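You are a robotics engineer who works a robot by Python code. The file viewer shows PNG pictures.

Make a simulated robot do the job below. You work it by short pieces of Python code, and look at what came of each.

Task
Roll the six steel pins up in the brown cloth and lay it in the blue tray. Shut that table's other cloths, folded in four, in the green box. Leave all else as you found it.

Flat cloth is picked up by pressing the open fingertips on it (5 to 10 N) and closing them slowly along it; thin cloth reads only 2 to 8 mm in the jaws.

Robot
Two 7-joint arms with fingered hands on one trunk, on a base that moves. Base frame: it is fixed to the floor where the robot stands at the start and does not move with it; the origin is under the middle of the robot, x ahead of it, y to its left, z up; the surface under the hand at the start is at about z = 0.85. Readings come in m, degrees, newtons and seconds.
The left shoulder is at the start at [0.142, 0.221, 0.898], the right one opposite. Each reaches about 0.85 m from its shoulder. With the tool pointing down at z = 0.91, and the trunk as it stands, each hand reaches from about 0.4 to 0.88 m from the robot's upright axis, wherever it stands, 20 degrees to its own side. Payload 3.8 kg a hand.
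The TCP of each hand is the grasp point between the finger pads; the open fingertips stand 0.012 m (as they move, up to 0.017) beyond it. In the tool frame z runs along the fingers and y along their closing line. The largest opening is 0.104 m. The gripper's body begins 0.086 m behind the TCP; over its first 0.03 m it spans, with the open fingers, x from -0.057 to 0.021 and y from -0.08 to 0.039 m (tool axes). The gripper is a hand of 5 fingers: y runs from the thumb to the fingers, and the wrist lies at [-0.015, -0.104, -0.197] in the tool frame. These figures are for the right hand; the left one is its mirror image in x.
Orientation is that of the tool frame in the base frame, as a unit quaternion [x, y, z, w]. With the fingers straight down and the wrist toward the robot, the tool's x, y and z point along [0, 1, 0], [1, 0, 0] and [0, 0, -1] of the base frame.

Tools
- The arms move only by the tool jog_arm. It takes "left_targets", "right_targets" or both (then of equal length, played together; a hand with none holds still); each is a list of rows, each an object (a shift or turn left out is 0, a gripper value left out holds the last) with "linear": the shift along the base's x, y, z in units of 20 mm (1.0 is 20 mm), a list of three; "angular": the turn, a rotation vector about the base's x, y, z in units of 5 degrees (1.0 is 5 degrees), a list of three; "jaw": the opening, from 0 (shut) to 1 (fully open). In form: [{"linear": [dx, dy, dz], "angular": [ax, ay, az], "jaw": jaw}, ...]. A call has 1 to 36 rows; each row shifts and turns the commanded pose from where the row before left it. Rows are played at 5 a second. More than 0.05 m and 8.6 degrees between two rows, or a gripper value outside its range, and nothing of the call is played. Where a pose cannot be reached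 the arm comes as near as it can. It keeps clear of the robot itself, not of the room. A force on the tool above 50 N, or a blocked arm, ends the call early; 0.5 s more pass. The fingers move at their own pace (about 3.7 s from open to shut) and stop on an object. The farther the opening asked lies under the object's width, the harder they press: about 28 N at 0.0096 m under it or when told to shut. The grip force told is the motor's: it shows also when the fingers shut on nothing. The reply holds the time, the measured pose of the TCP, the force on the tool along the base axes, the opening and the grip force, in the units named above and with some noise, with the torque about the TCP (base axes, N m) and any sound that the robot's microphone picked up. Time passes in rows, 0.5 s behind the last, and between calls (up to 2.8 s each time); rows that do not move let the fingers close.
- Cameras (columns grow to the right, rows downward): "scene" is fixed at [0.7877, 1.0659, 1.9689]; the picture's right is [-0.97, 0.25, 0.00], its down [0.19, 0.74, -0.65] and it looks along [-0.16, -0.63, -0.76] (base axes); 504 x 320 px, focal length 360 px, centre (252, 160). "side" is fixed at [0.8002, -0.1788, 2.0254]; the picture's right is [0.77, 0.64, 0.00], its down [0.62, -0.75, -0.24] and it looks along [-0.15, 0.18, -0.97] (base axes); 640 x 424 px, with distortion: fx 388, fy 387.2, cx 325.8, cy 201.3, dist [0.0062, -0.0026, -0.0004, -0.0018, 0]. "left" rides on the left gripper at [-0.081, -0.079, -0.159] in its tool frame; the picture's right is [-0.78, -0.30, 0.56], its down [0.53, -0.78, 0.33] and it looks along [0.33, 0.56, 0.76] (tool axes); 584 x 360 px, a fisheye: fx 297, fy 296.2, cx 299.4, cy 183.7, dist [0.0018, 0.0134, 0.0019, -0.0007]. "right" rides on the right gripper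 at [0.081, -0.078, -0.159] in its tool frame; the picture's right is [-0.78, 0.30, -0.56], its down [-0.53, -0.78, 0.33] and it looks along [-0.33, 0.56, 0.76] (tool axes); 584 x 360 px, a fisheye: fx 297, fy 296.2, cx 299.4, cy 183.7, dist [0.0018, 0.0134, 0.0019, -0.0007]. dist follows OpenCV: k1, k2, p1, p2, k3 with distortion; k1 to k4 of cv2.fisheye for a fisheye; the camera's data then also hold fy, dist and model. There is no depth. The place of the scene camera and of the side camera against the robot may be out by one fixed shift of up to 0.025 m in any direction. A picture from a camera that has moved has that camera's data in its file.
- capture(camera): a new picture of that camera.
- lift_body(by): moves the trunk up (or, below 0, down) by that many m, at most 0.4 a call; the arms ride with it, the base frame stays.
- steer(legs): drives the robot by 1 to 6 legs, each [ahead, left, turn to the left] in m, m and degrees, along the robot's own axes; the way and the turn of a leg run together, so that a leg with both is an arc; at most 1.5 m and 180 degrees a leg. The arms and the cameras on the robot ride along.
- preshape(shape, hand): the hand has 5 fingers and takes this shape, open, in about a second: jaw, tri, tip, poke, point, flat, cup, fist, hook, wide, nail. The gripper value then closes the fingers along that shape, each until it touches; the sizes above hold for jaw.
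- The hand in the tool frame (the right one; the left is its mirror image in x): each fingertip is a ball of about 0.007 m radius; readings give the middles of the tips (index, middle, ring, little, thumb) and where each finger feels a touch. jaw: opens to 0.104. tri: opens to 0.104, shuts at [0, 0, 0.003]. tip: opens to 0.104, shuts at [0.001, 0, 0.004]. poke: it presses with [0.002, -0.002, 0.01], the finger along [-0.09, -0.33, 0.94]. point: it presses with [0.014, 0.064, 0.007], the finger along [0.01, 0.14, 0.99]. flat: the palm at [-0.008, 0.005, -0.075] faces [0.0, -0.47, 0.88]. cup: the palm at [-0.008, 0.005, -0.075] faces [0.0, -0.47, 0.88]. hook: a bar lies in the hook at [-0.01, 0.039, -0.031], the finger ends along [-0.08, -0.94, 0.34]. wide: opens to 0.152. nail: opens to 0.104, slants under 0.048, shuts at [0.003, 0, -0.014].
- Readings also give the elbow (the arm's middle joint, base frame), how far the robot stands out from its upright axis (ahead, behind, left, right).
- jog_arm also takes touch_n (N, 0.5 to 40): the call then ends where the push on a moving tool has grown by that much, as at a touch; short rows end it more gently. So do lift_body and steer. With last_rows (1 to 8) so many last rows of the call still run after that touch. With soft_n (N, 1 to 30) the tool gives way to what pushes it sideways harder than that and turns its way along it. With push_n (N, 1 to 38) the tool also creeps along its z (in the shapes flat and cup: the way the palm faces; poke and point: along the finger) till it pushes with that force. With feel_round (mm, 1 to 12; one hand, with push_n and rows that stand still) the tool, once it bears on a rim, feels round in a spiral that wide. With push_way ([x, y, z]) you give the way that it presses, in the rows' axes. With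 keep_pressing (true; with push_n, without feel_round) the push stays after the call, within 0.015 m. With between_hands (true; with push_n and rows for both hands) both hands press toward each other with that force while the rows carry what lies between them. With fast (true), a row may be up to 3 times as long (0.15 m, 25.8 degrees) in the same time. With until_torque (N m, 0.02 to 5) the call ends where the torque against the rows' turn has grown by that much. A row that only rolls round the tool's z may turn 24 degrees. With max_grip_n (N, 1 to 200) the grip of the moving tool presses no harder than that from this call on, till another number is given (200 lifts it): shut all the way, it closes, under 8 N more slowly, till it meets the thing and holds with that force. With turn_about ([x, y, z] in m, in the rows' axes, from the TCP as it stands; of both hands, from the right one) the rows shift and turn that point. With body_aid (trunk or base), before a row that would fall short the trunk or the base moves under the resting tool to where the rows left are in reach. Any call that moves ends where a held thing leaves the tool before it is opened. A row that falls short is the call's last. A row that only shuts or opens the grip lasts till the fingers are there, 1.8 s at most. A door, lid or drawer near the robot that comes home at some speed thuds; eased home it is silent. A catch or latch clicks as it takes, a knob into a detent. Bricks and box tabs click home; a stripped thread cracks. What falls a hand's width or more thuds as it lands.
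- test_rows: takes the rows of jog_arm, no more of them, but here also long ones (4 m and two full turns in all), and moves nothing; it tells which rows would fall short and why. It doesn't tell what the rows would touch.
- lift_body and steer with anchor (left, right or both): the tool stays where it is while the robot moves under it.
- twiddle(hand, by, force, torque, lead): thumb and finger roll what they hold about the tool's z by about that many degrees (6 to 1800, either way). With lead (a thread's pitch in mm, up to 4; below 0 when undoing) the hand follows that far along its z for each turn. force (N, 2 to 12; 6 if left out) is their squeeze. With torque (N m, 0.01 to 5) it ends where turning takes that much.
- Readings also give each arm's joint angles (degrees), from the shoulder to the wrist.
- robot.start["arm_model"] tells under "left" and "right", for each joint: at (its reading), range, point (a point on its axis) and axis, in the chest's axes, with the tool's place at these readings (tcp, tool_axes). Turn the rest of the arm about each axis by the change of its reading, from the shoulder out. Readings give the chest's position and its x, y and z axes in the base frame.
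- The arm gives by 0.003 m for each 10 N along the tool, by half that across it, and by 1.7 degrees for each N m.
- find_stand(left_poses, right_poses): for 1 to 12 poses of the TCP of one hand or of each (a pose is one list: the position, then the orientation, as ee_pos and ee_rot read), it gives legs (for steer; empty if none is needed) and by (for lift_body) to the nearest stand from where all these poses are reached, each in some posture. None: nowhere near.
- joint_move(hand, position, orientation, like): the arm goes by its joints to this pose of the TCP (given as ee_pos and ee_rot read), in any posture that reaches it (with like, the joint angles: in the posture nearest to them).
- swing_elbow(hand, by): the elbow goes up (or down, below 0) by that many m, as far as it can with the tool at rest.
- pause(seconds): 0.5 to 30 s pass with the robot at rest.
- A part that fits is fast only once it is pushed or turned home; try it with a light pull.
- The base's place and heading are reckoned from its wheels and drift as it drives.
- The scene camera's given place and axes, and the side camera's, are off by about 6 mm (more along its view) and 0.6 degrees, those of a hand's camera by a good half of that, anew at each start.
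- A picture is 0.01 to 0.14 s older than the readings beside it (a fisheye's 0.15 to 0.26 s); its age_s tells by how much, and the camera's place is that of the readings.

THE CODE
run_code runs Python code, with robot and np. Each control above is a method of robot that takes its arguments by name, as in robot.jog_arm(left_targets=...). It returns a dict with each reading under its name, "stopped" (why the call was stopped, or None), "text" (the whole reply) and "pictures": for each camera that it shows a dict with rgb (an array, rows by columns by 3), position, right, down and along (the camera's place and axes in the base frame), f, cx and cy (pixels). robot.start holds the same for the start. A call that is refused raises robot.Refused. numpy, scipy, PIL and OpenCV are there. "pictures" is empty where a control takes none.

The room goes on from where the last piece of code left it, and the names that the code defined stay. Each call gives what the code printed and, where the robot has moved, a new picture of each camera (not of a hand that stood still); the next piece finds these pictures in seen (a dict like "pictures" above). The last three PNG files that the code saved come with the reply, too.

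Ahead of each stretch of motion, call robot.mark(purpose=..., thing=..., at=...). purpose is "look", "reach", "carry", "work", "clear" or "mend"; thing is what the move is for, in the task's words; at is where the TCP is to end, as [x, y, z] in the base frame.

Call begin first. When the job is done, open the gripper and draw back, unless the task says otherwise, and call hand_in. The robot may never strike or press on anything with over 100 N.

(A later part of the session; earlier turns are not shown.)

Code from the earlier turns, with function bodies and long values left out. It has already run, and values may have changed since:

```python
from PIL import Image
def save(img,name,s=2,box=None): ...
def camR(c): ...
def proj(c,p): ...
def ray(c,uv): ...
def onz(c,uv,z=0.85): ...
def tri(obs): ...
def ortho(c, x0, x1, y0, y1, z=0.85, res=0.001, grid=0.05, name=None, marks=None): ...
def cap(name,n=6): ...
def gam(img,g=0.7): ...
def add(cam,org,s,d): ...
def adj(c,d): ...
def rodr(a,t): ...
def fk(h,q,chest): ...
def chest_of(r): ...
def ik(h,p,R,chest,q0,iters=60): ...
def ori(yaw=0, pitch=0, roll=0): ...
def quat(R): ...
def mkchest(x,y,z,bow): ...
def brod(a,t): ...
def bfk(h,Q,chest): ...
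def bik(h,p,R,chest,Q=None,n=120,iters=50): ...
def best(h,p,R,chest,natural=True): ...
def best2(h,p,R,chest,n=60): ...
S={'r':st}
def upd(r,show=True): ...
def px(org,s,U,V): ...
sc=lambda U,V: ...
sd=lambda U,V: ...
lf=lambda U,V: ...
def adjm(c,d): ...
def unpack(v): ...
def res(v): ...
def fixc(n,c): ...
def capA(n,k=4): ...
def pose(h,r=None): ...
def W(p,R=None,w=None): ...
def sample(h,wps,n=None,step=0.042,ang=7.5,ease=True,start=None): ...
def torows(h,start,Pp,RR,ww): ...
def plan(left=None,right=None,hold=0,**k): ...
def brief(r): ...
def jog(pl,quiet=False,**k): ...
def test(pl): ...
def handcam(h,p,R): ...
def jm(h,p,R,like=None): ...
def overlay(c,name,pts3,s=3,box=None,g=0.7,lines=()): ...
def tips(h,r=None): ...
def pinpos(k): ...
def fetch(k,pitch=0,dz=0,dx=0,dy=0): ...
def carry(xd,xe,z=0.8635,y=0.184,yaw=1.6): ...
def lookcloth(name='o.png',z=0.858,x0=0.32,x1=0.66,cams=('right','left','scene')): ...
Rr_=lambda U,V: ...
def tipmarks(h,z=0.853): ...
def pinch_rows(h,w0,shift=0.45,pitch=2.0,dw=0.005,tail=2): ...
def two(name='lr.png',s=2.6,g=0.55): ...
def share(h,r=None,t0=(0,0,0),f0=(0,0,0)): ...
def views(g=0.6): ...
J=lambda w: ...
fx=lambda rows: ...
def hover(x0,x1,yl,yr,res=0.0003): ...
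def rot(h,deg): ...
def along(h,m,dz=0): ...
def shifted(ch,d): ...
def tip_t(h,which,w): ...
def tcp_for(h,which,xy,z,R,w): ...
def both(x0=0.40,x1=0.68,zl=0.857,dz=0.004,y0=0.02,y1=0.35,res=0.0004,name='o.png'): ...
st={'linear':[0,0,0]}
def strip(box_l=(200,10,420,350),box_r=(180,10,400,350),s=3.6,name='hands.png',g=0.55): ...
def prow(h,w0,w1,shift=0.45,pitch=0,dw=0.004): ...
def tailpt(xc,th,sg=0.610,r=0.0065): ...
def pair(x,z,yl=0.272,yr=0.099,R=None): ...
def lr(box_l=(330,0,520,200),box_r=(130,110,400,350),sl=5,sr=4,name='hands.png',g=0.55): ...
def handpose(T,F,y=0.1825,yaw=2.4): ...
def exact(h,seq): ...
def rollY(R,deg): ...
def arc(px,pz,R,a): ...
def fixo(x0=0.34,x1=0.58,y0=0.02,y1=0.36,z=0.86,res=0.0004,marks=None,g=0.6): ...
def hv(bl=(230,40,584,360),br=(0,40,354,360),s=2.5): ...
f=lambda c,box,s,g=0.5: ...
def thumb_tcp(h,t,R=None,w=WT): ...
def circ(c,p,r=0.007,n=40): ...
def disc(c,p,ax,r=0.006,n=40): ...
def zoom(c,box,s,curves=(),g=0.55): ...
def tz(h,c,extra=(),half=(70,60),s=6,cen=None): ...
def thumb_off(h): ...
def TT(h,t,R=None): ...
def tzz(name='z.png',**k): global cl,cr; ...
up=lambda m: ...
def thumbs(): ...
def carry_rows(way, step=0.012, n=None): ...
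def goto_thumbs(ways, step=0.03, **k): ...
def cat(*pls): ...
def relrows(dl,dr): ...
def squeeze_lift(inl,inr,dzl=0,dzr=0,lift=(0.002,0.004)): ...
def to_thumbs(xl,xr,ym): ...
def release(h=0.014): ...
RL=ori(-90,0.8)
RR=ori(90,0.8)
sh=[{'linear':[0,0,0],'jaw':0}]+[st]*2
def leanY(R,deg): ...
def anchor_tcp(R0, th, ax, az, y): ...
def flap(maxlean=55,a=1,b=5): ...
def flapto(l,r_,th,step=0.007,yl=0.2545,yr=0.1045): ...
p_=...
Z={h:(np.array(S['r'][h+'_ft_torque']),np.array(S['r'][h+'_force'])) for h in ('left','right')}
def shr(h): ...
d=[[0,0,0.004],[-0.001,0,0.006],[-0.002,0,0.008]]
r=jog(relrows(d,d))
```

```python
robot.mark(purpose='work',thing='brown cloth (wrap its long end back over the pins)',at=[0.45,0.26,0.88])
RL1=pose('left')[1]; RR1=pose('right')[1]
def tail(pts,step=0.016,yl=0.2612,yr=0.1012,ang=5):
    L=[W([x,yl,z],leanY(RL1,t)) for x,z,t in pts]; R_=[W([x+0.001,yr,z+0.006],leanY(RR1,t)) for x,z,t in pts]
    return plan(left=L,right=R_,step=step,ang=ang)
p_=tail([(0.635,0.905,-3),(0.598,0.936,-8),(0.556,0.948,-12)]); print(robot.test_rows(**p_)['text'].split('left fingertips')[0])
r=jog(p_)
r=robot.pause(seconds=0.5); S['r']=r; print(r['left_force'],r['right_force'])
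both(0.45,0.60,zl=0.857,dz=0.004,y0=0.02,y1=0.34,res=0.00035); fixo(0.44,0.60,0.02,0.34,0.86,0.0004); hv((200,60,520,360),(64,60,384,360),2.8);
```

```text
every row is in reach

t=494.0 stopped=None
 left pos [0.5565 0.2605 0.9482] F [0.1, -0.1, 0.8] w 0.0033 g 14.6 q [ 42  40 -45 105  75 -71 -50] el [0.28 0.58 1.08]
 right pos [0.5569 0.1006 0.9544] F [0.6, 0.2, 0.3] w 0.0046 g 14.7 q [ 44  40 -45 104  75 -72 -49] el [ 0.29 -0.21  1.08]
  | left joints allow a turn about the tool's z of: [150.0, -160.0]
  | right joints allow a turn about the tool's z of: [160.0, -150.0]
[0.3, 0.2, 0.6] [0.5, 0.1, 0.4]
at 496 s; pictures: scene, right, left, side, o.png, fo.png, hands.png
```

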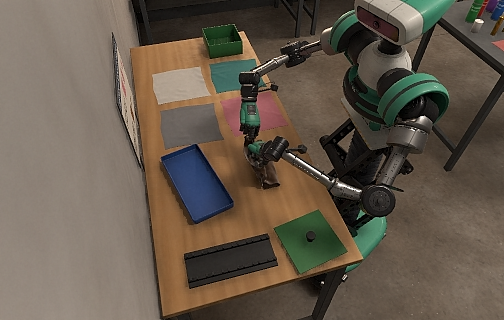

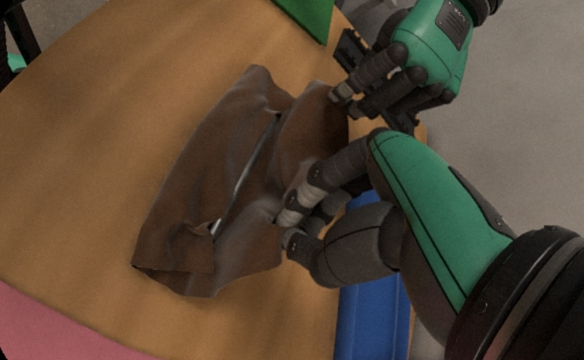

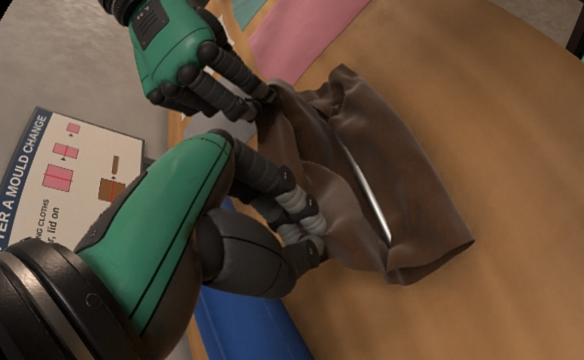

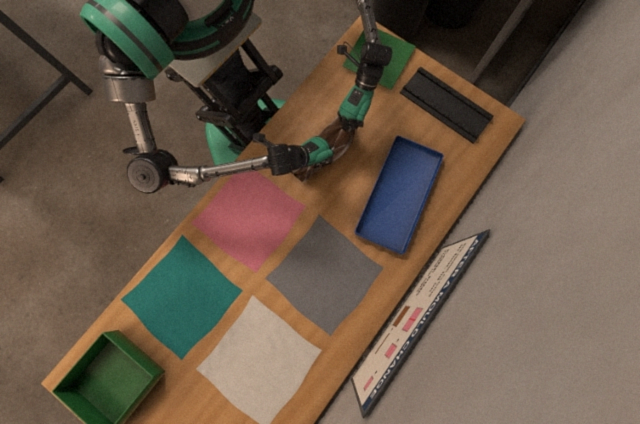

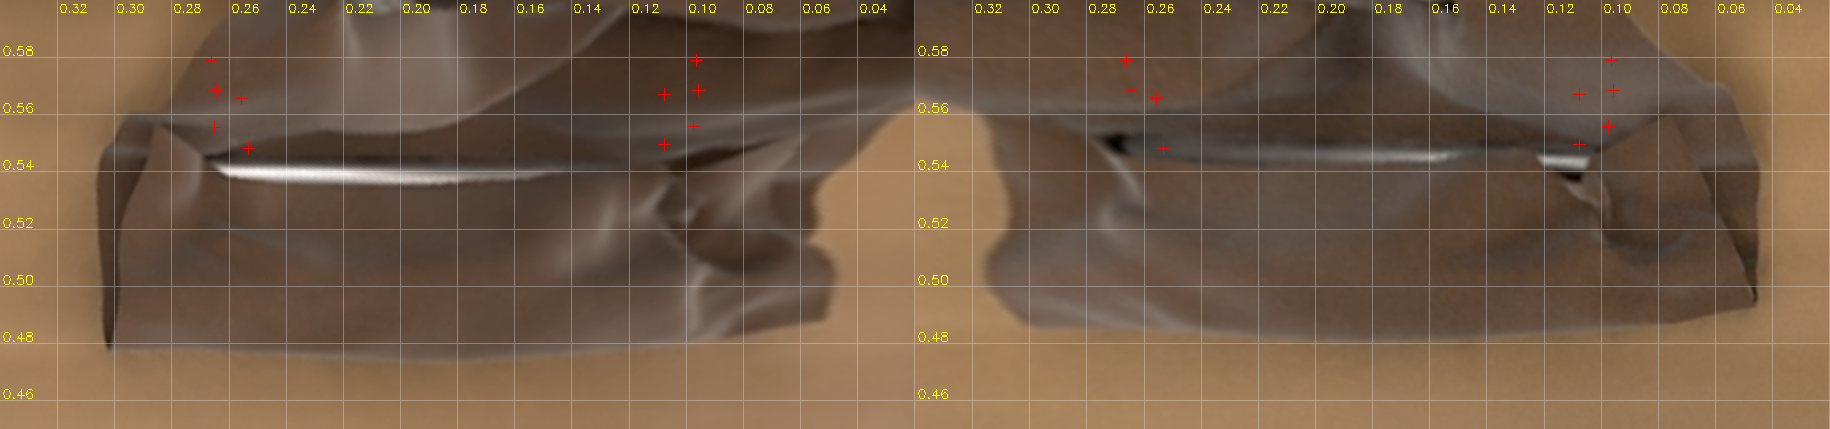

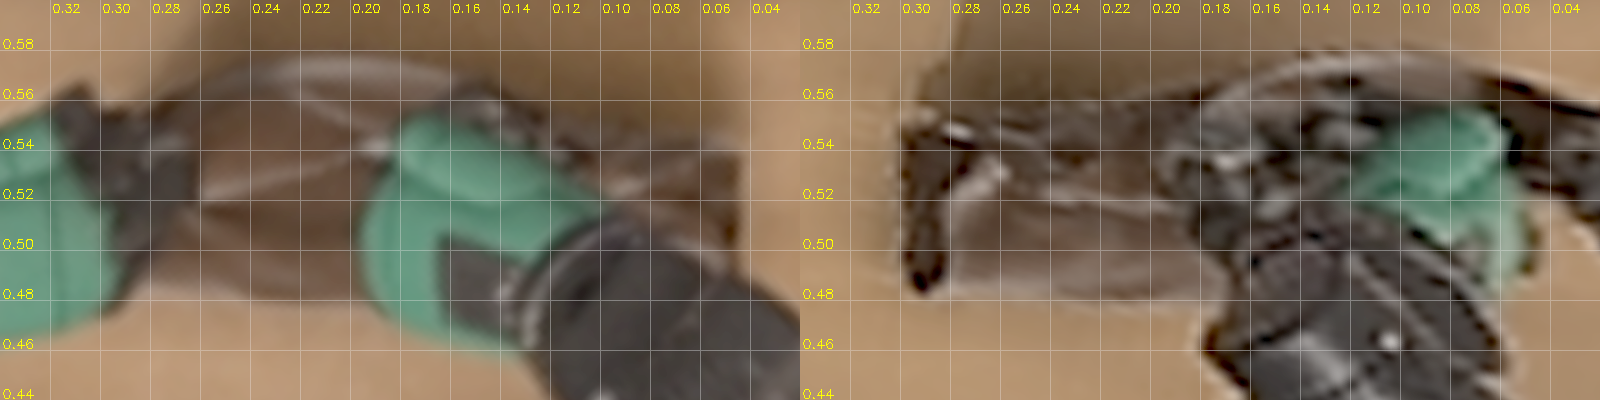

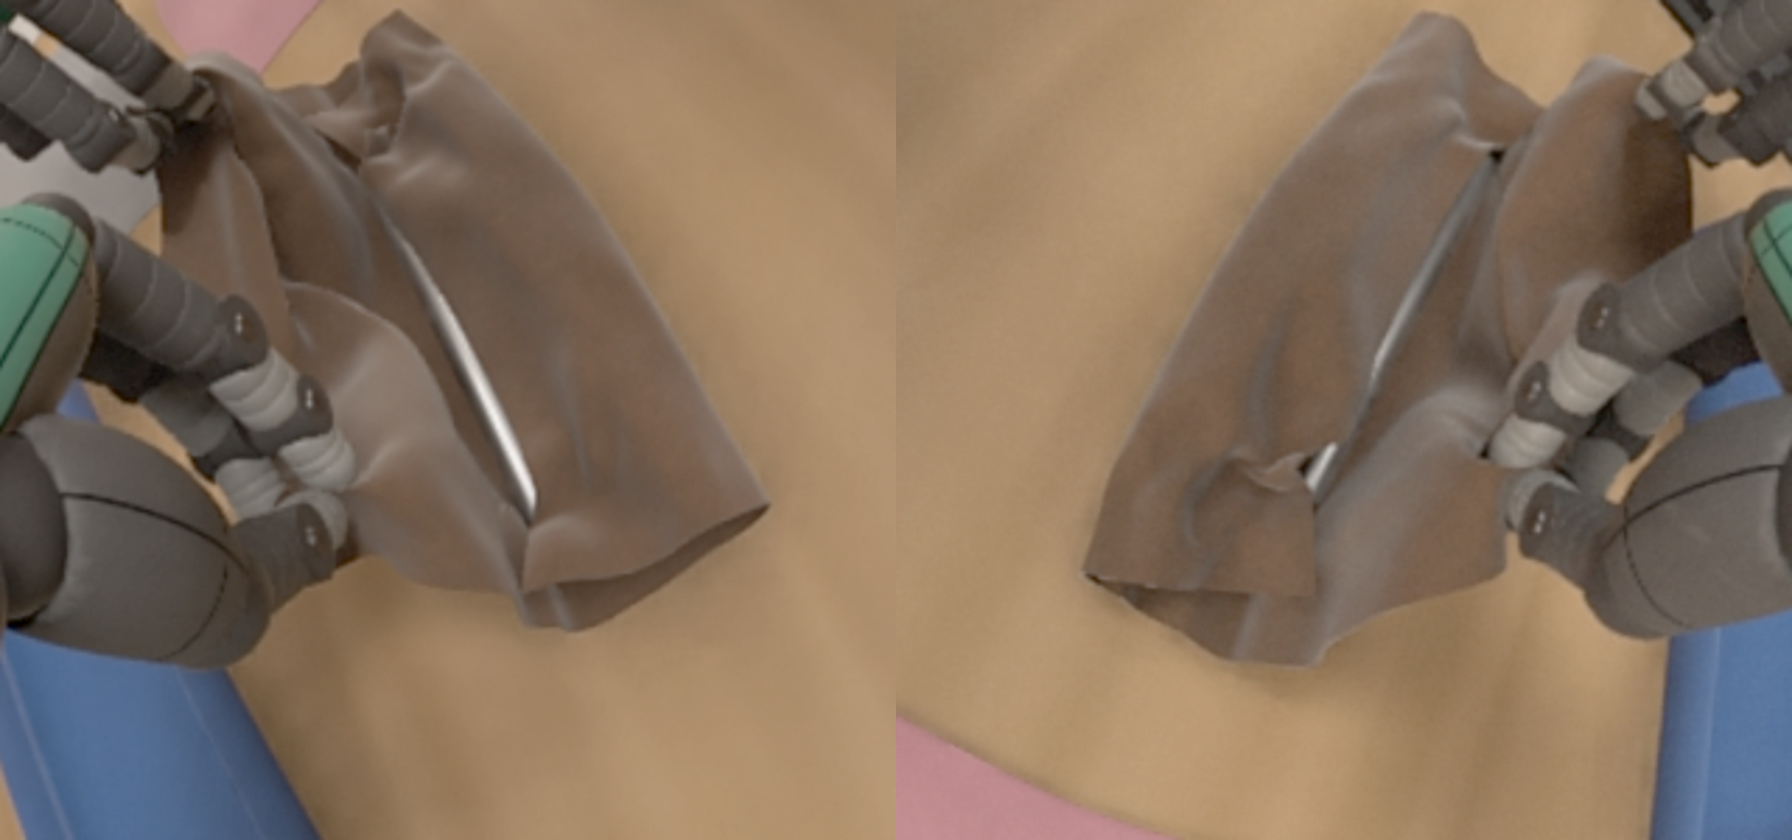

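```python
def step_tail(dx,dz,dzr=None,n=4,dth=0):
    dzr=dz if dzr is None else dzr
    f=lambda z:[{'linear':[dx/n/0.02,0,z/n/0.02],'angular':[0,dth/n/5,0]}]*n+[st]*2
    r=jog(dict(left_targets=f(dz),right_targets=f(dzr)),quiet=True)
    print(r['stopped'],pose('left')[0],pose('right')[0],'F',r['left_mean force'],r['right_mean force'],'w',r['left_width'],r['right_width'])
def lk(x0=0.44,x1=0.60):
    both(x0,x1,zl=0.857,dz=0.004,y0=0.02,y1=0.34,res=0.00035); hv((200,60,520,360),(64,60,384,360),2.8)
step_tail(-0.001,0.012); lk()
```

```text
None [0.5553 0.2612 0.9603] [0.5569 0.1009 0.966 ] F [0.37, 0.13, 0.41] [0.47, 0.35, -0.59] w 0.0033 0.0046
at 501 s; pictures: scene, right, left, side, o.png, hands.png
```

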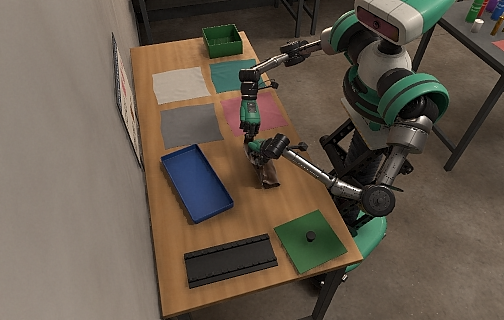

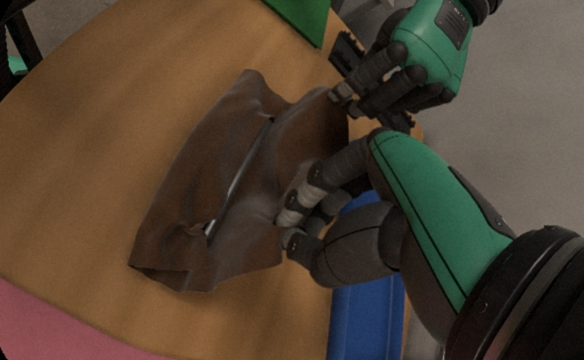

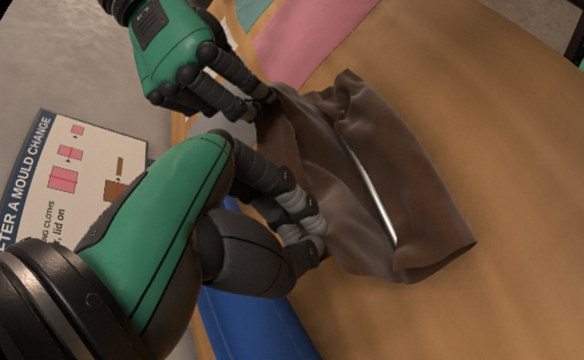

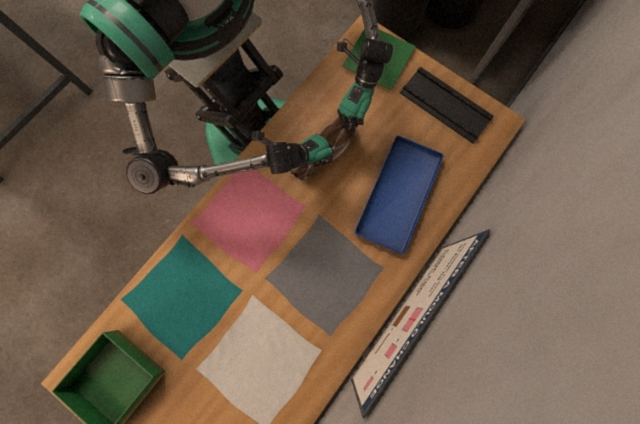

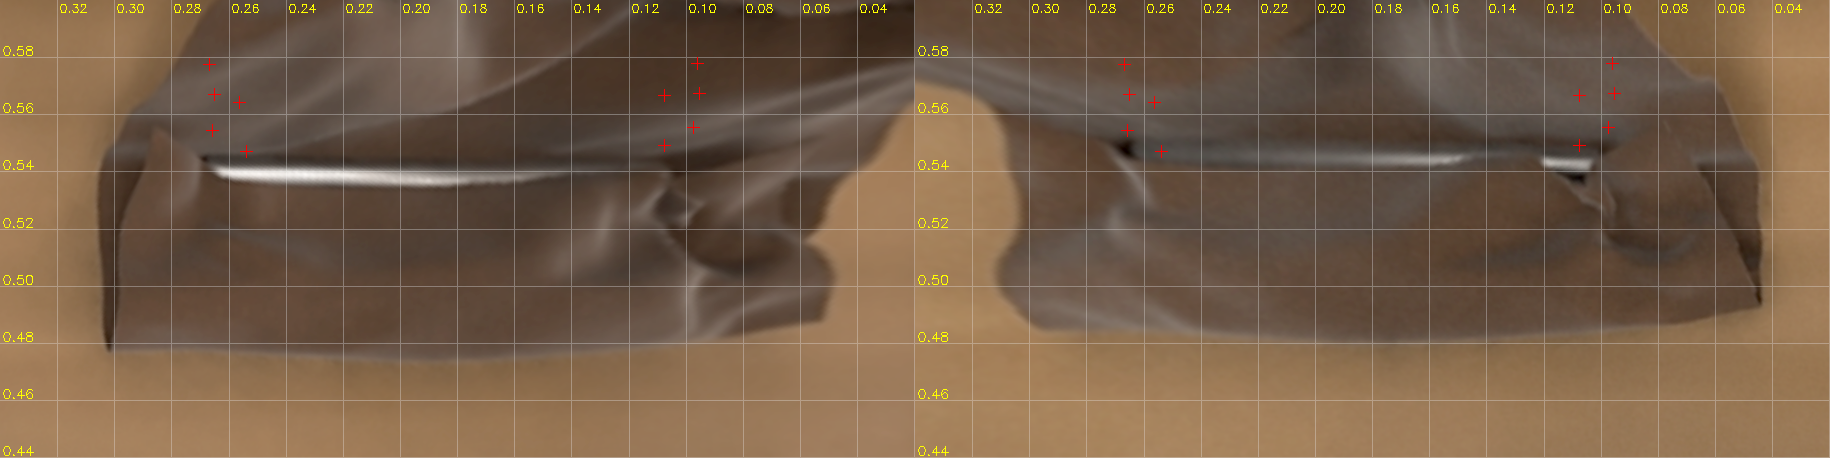

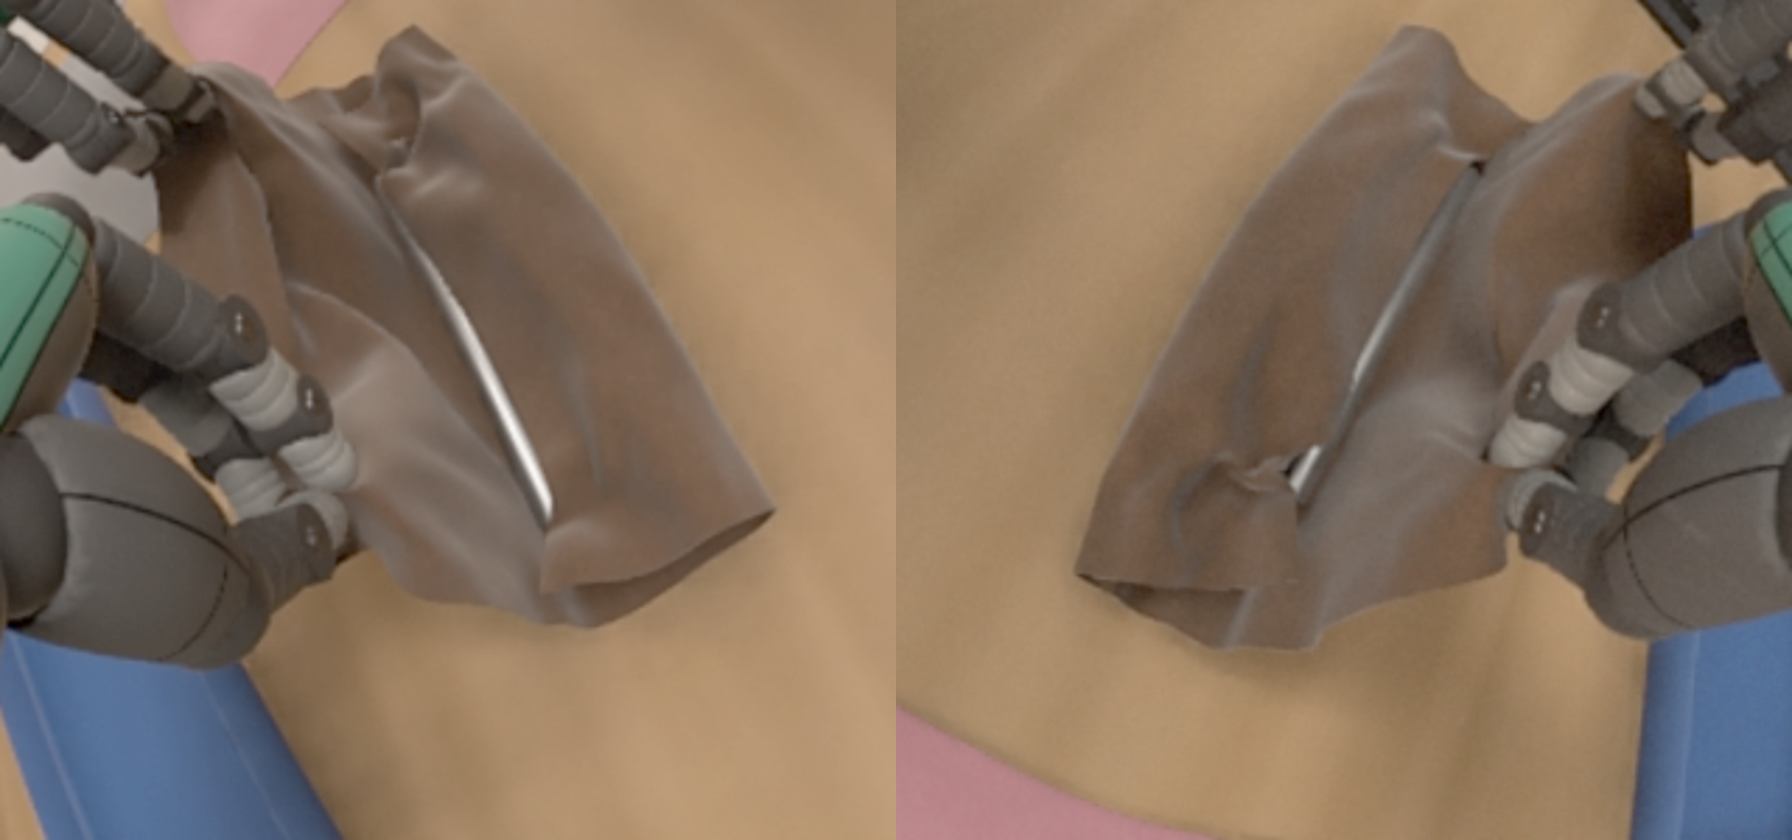

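```python
step_tail(-0.002,0.010,0.006); lk()
```

```text
None [0.554  0.2606 0.9703] [0.5545 0.1007 0.9718] F [0.25, 0.18, 0.07] [0.59, 0.24, -0.45] w 0.0032 0.0046
at 506 s; pictures: scene, right, left, side, o.png, hands.png
```

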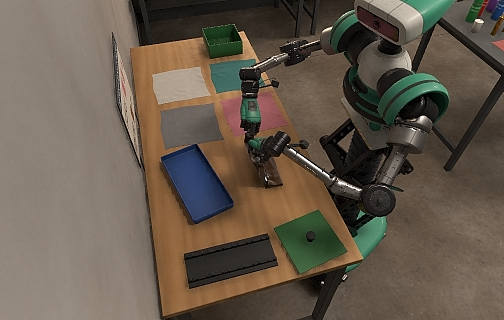

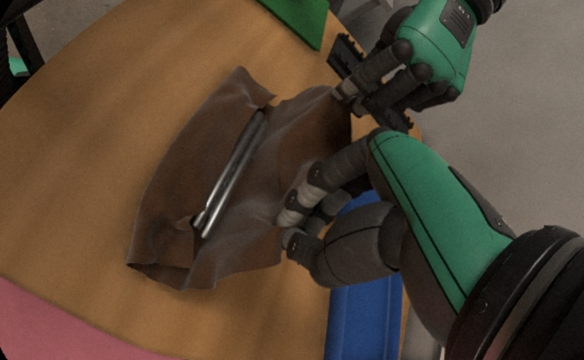

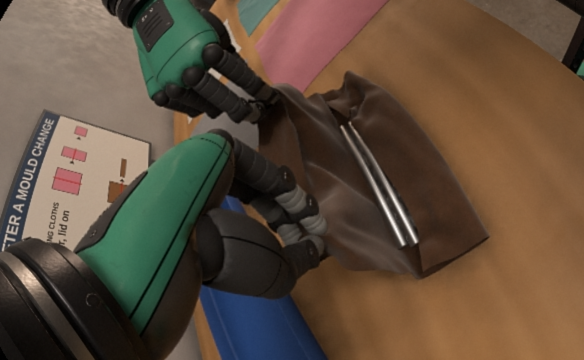

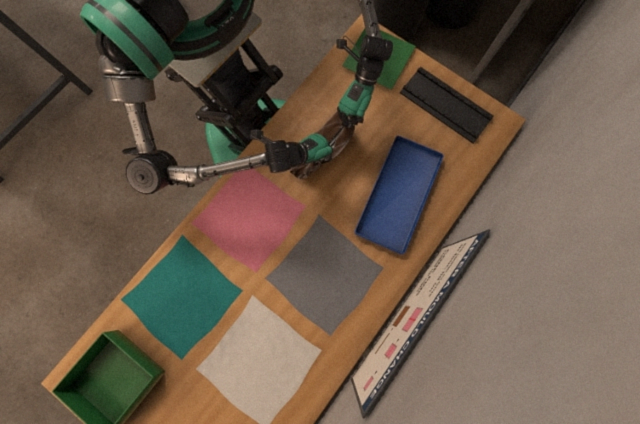

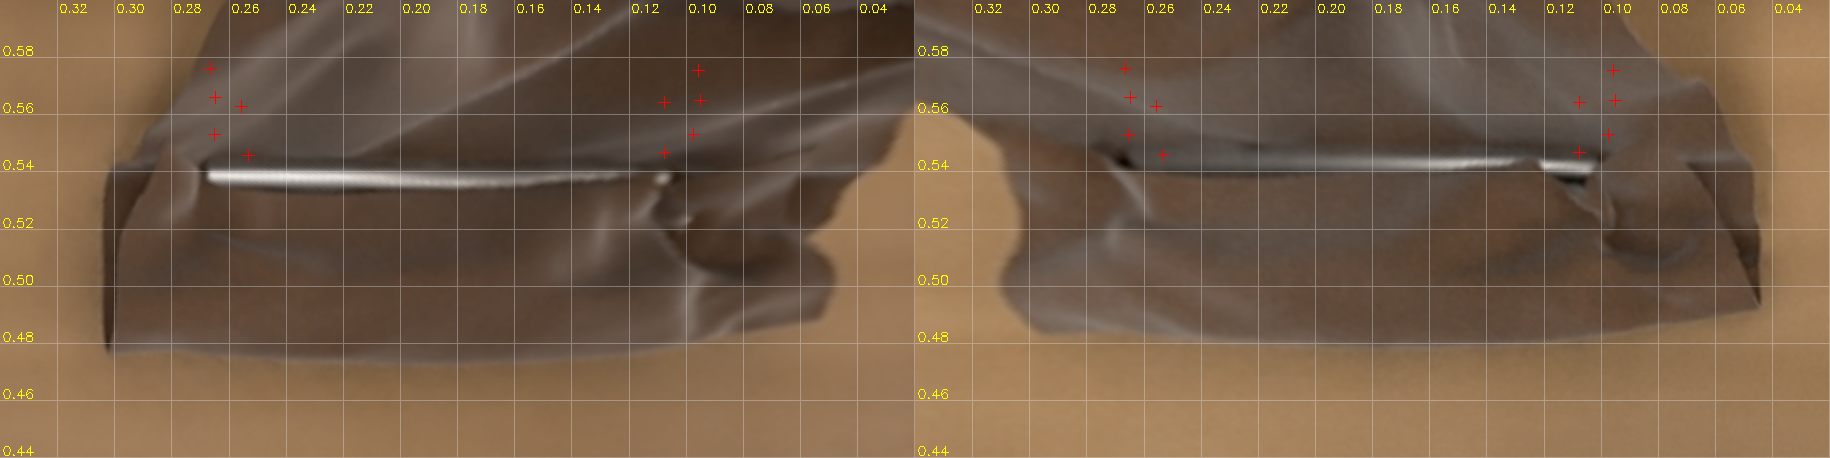

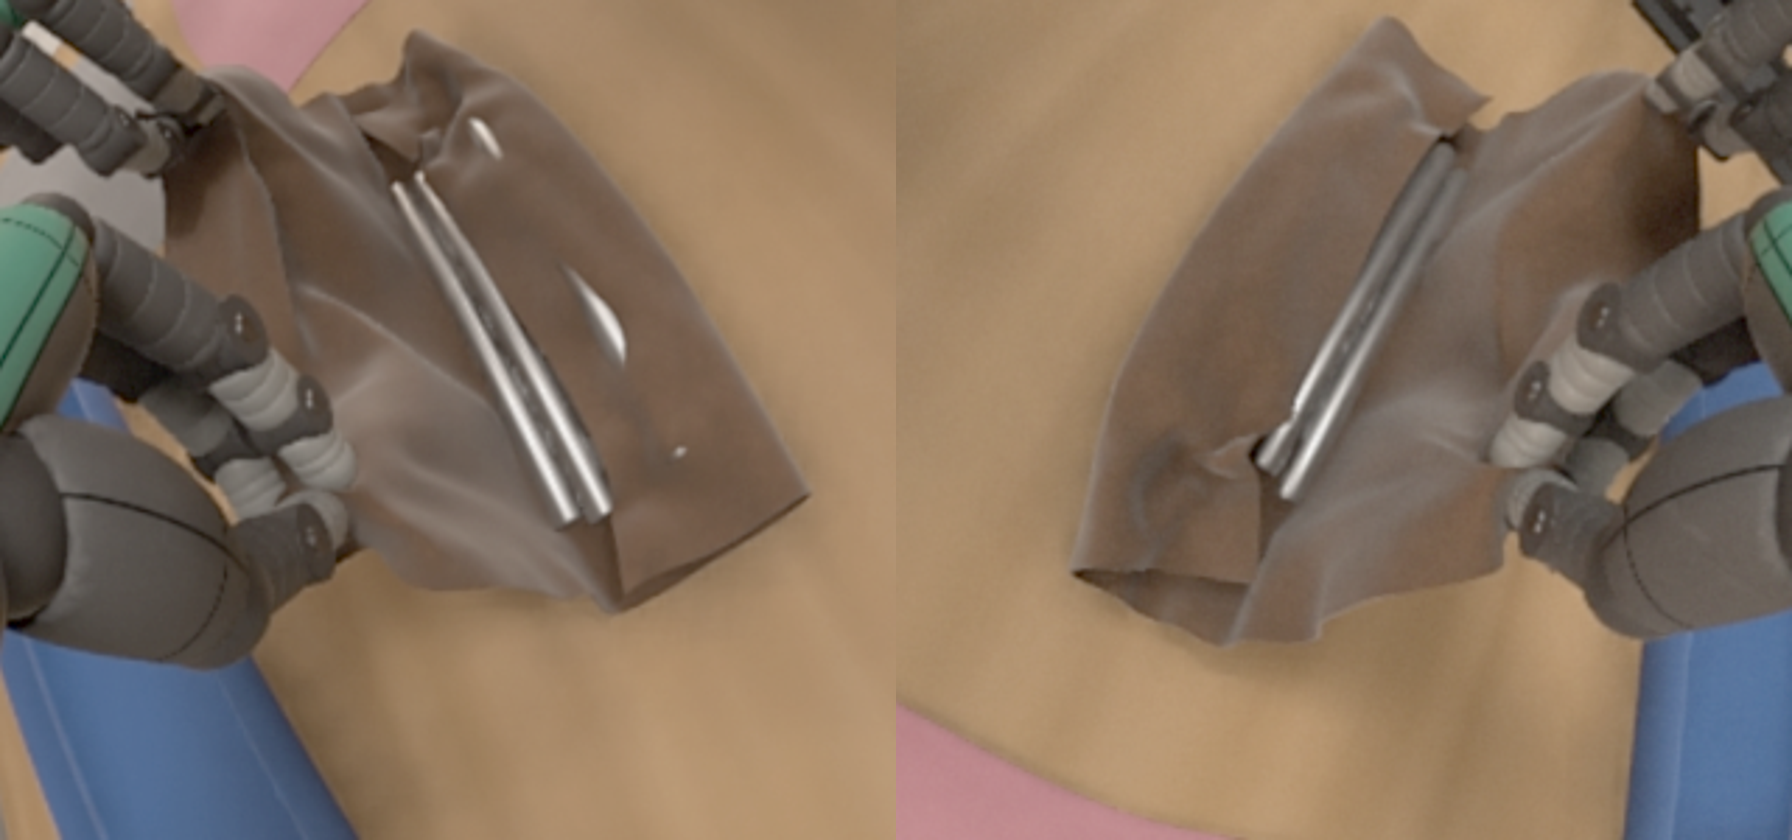

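```python
lk(0.42,0.60); fixo(0.42,0.60,0.02,0.34,0.86,0.0004);
```

```text
at 508 s; pictures: o.png, hands.png, fo.png
```

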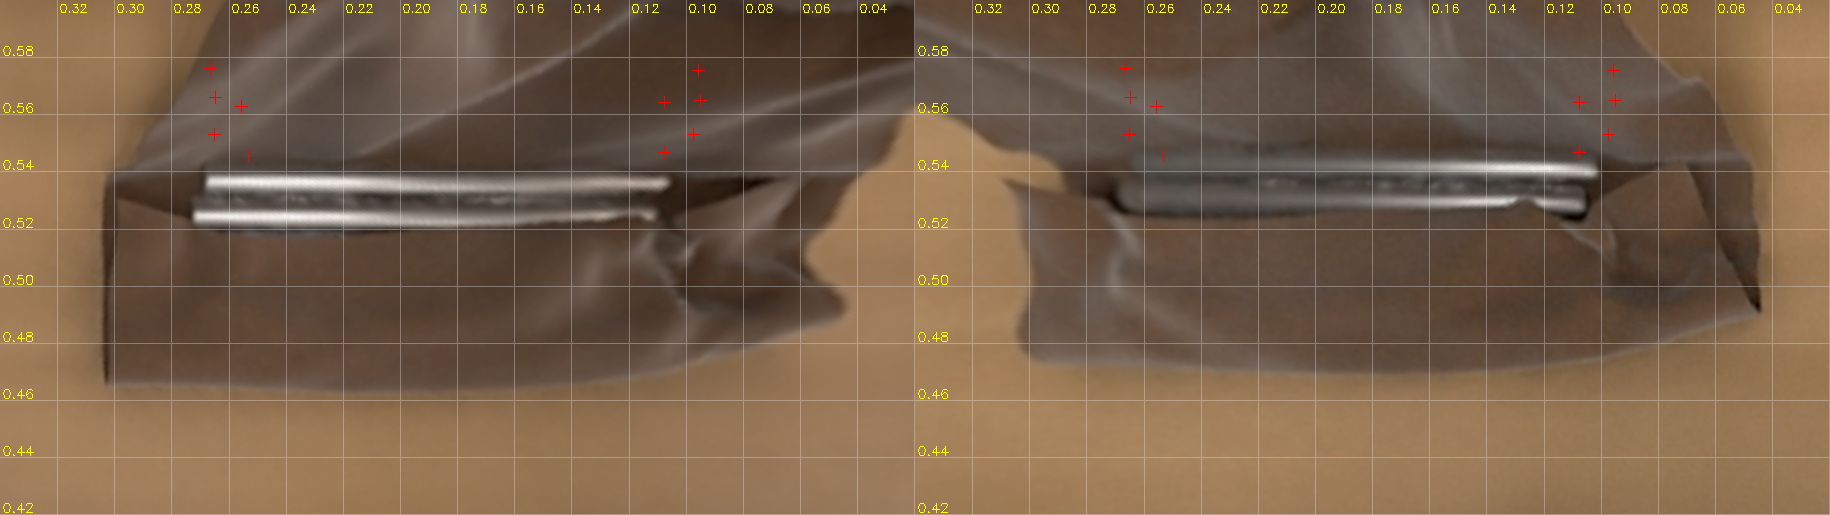

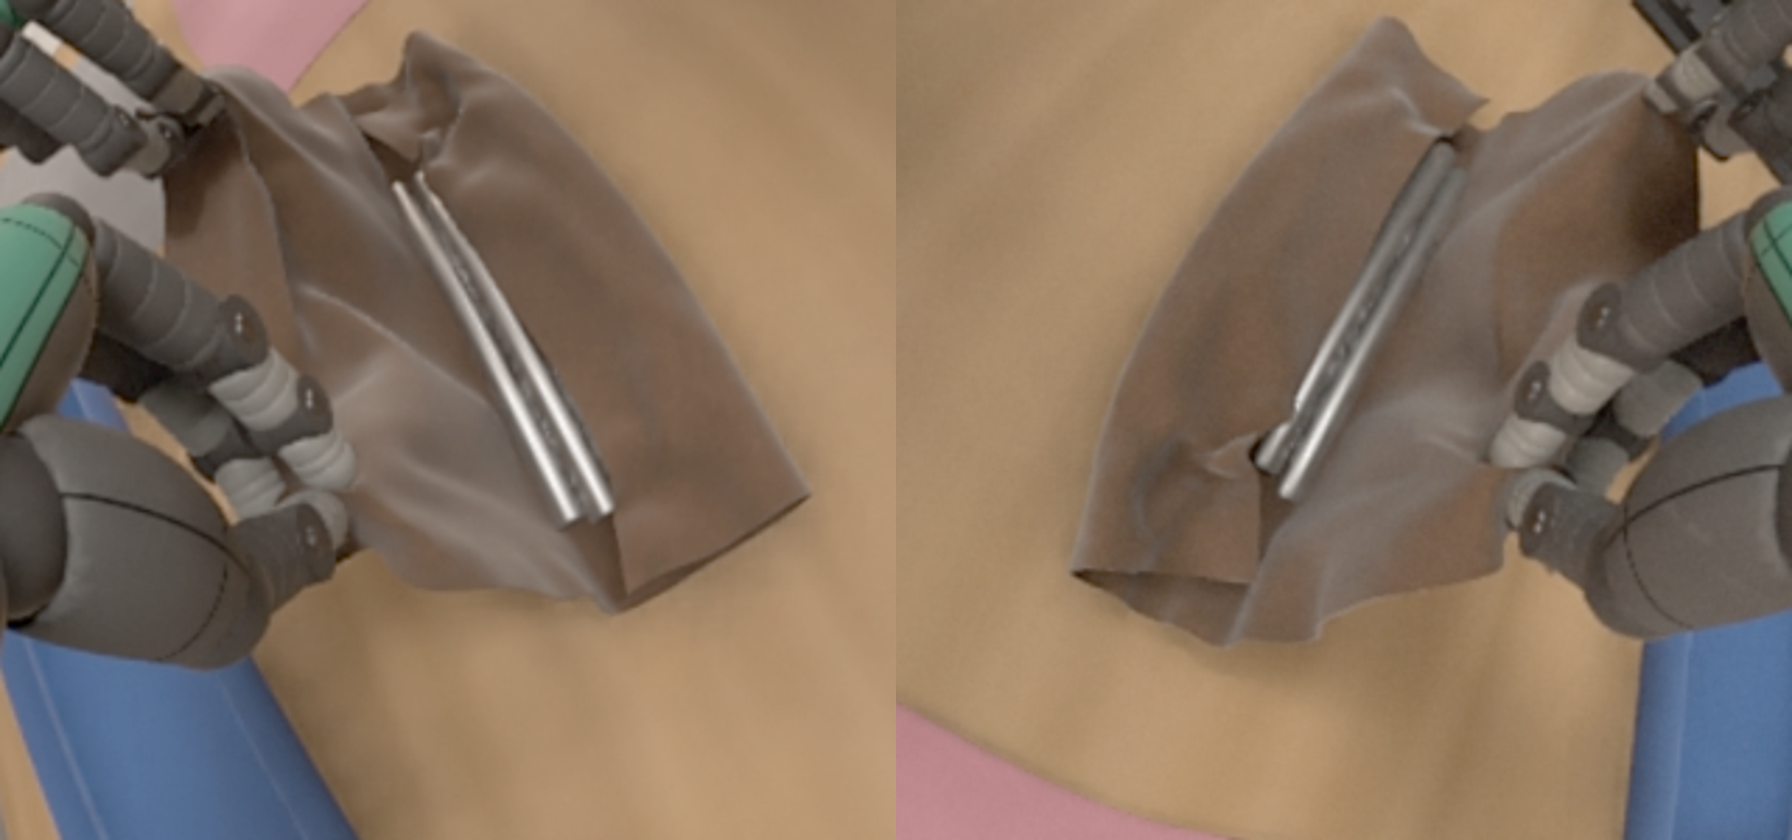

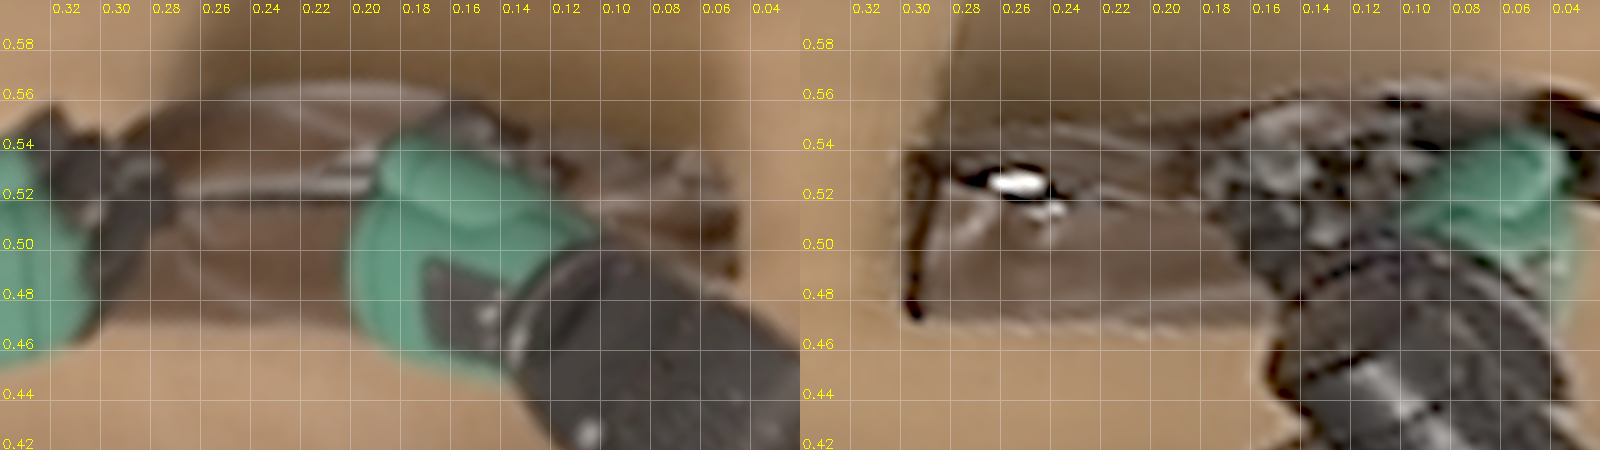

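```python
robot.mark(purpose='mend',thing='brown cloth (lay it open again)',at=[0.655,0.262,0.868])
p_=tail([(0.570,0.958,-10),(0.612,0.933,-6),(0.643,0.895,-2),(0.655,0.866,0)],step=0.018); 
r=jog(p_)
op=dict(left_targets=[{'linear':[0,0.2,-0.1],'jaw':J(0.014)},{'linear':[0,0.2,0],'jaw':J(0.024)},{'linear':[0,0.2,0],'jaw':J(0.034)},{'linear':[0,0.1,0.3]}],right_targets=[{'linear':[0,-0.2,-0.1],'jaw':J(0.014)},{'linear':[0,-0.2,0],'jaw':J(0.024)},{'linear':[0,-0.2,0],'jaw':J(0.034)},{'linear':[0,-0.1,0.3]}])
r=jog(op)
both(0.44,0.72,zl=0.853,dz=0.004,y0=0.02,y1=0.34,res=0.00035); hv((170,0,584,360),(0,0,414,360),2.2);
```

```text
t=510.6 stopped=None
 left pos [0.6551 0.2613 0.8667] F [0.7, 0.2, 0.5] w 0.0032 g 15.4 q [ 56  18 -48  52  81 -76 -73] el [0.36 0.47 1.09]
 right pos [0.6557 0.1012 0.873 ] F [0.6, -0.1, 0.4] w 0.0046 g 15.1 q [ 57  17 -48  52  81 -76 -73] el [ 0.36 -0.11  1.1 ]
  | left joints allow a turn about the tool's z of: [20.0, -190.0]
  | right joints allow a turn about the tool's z of: [190.0, -20.0]
t=511.9 stopped=None
 left pos [0.6546 0.2753 0.8709] F [0.5, -0.3, 0.5] w 0.0342 g 0.0 q [ 56  19 -47  54  81 -77 -73] el [0.36 0.48 1.09]
 right pos [0.6553 0.0871 0.8765] F [0.6, 0.5, 0.0] w 0.0339 g 0.1 q [ 56  19 -47  54  81 -77 -73] el [ 0.36 -0.11  1.1 ]
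  | left joints allow a turn about the tool's z of: [20.0, -190.0]
  | right joints allow a turn about the tool's z of: [190.0, -20.0]
at 512 s; pictures: scene, right, left, side, o.png, hands.png
```

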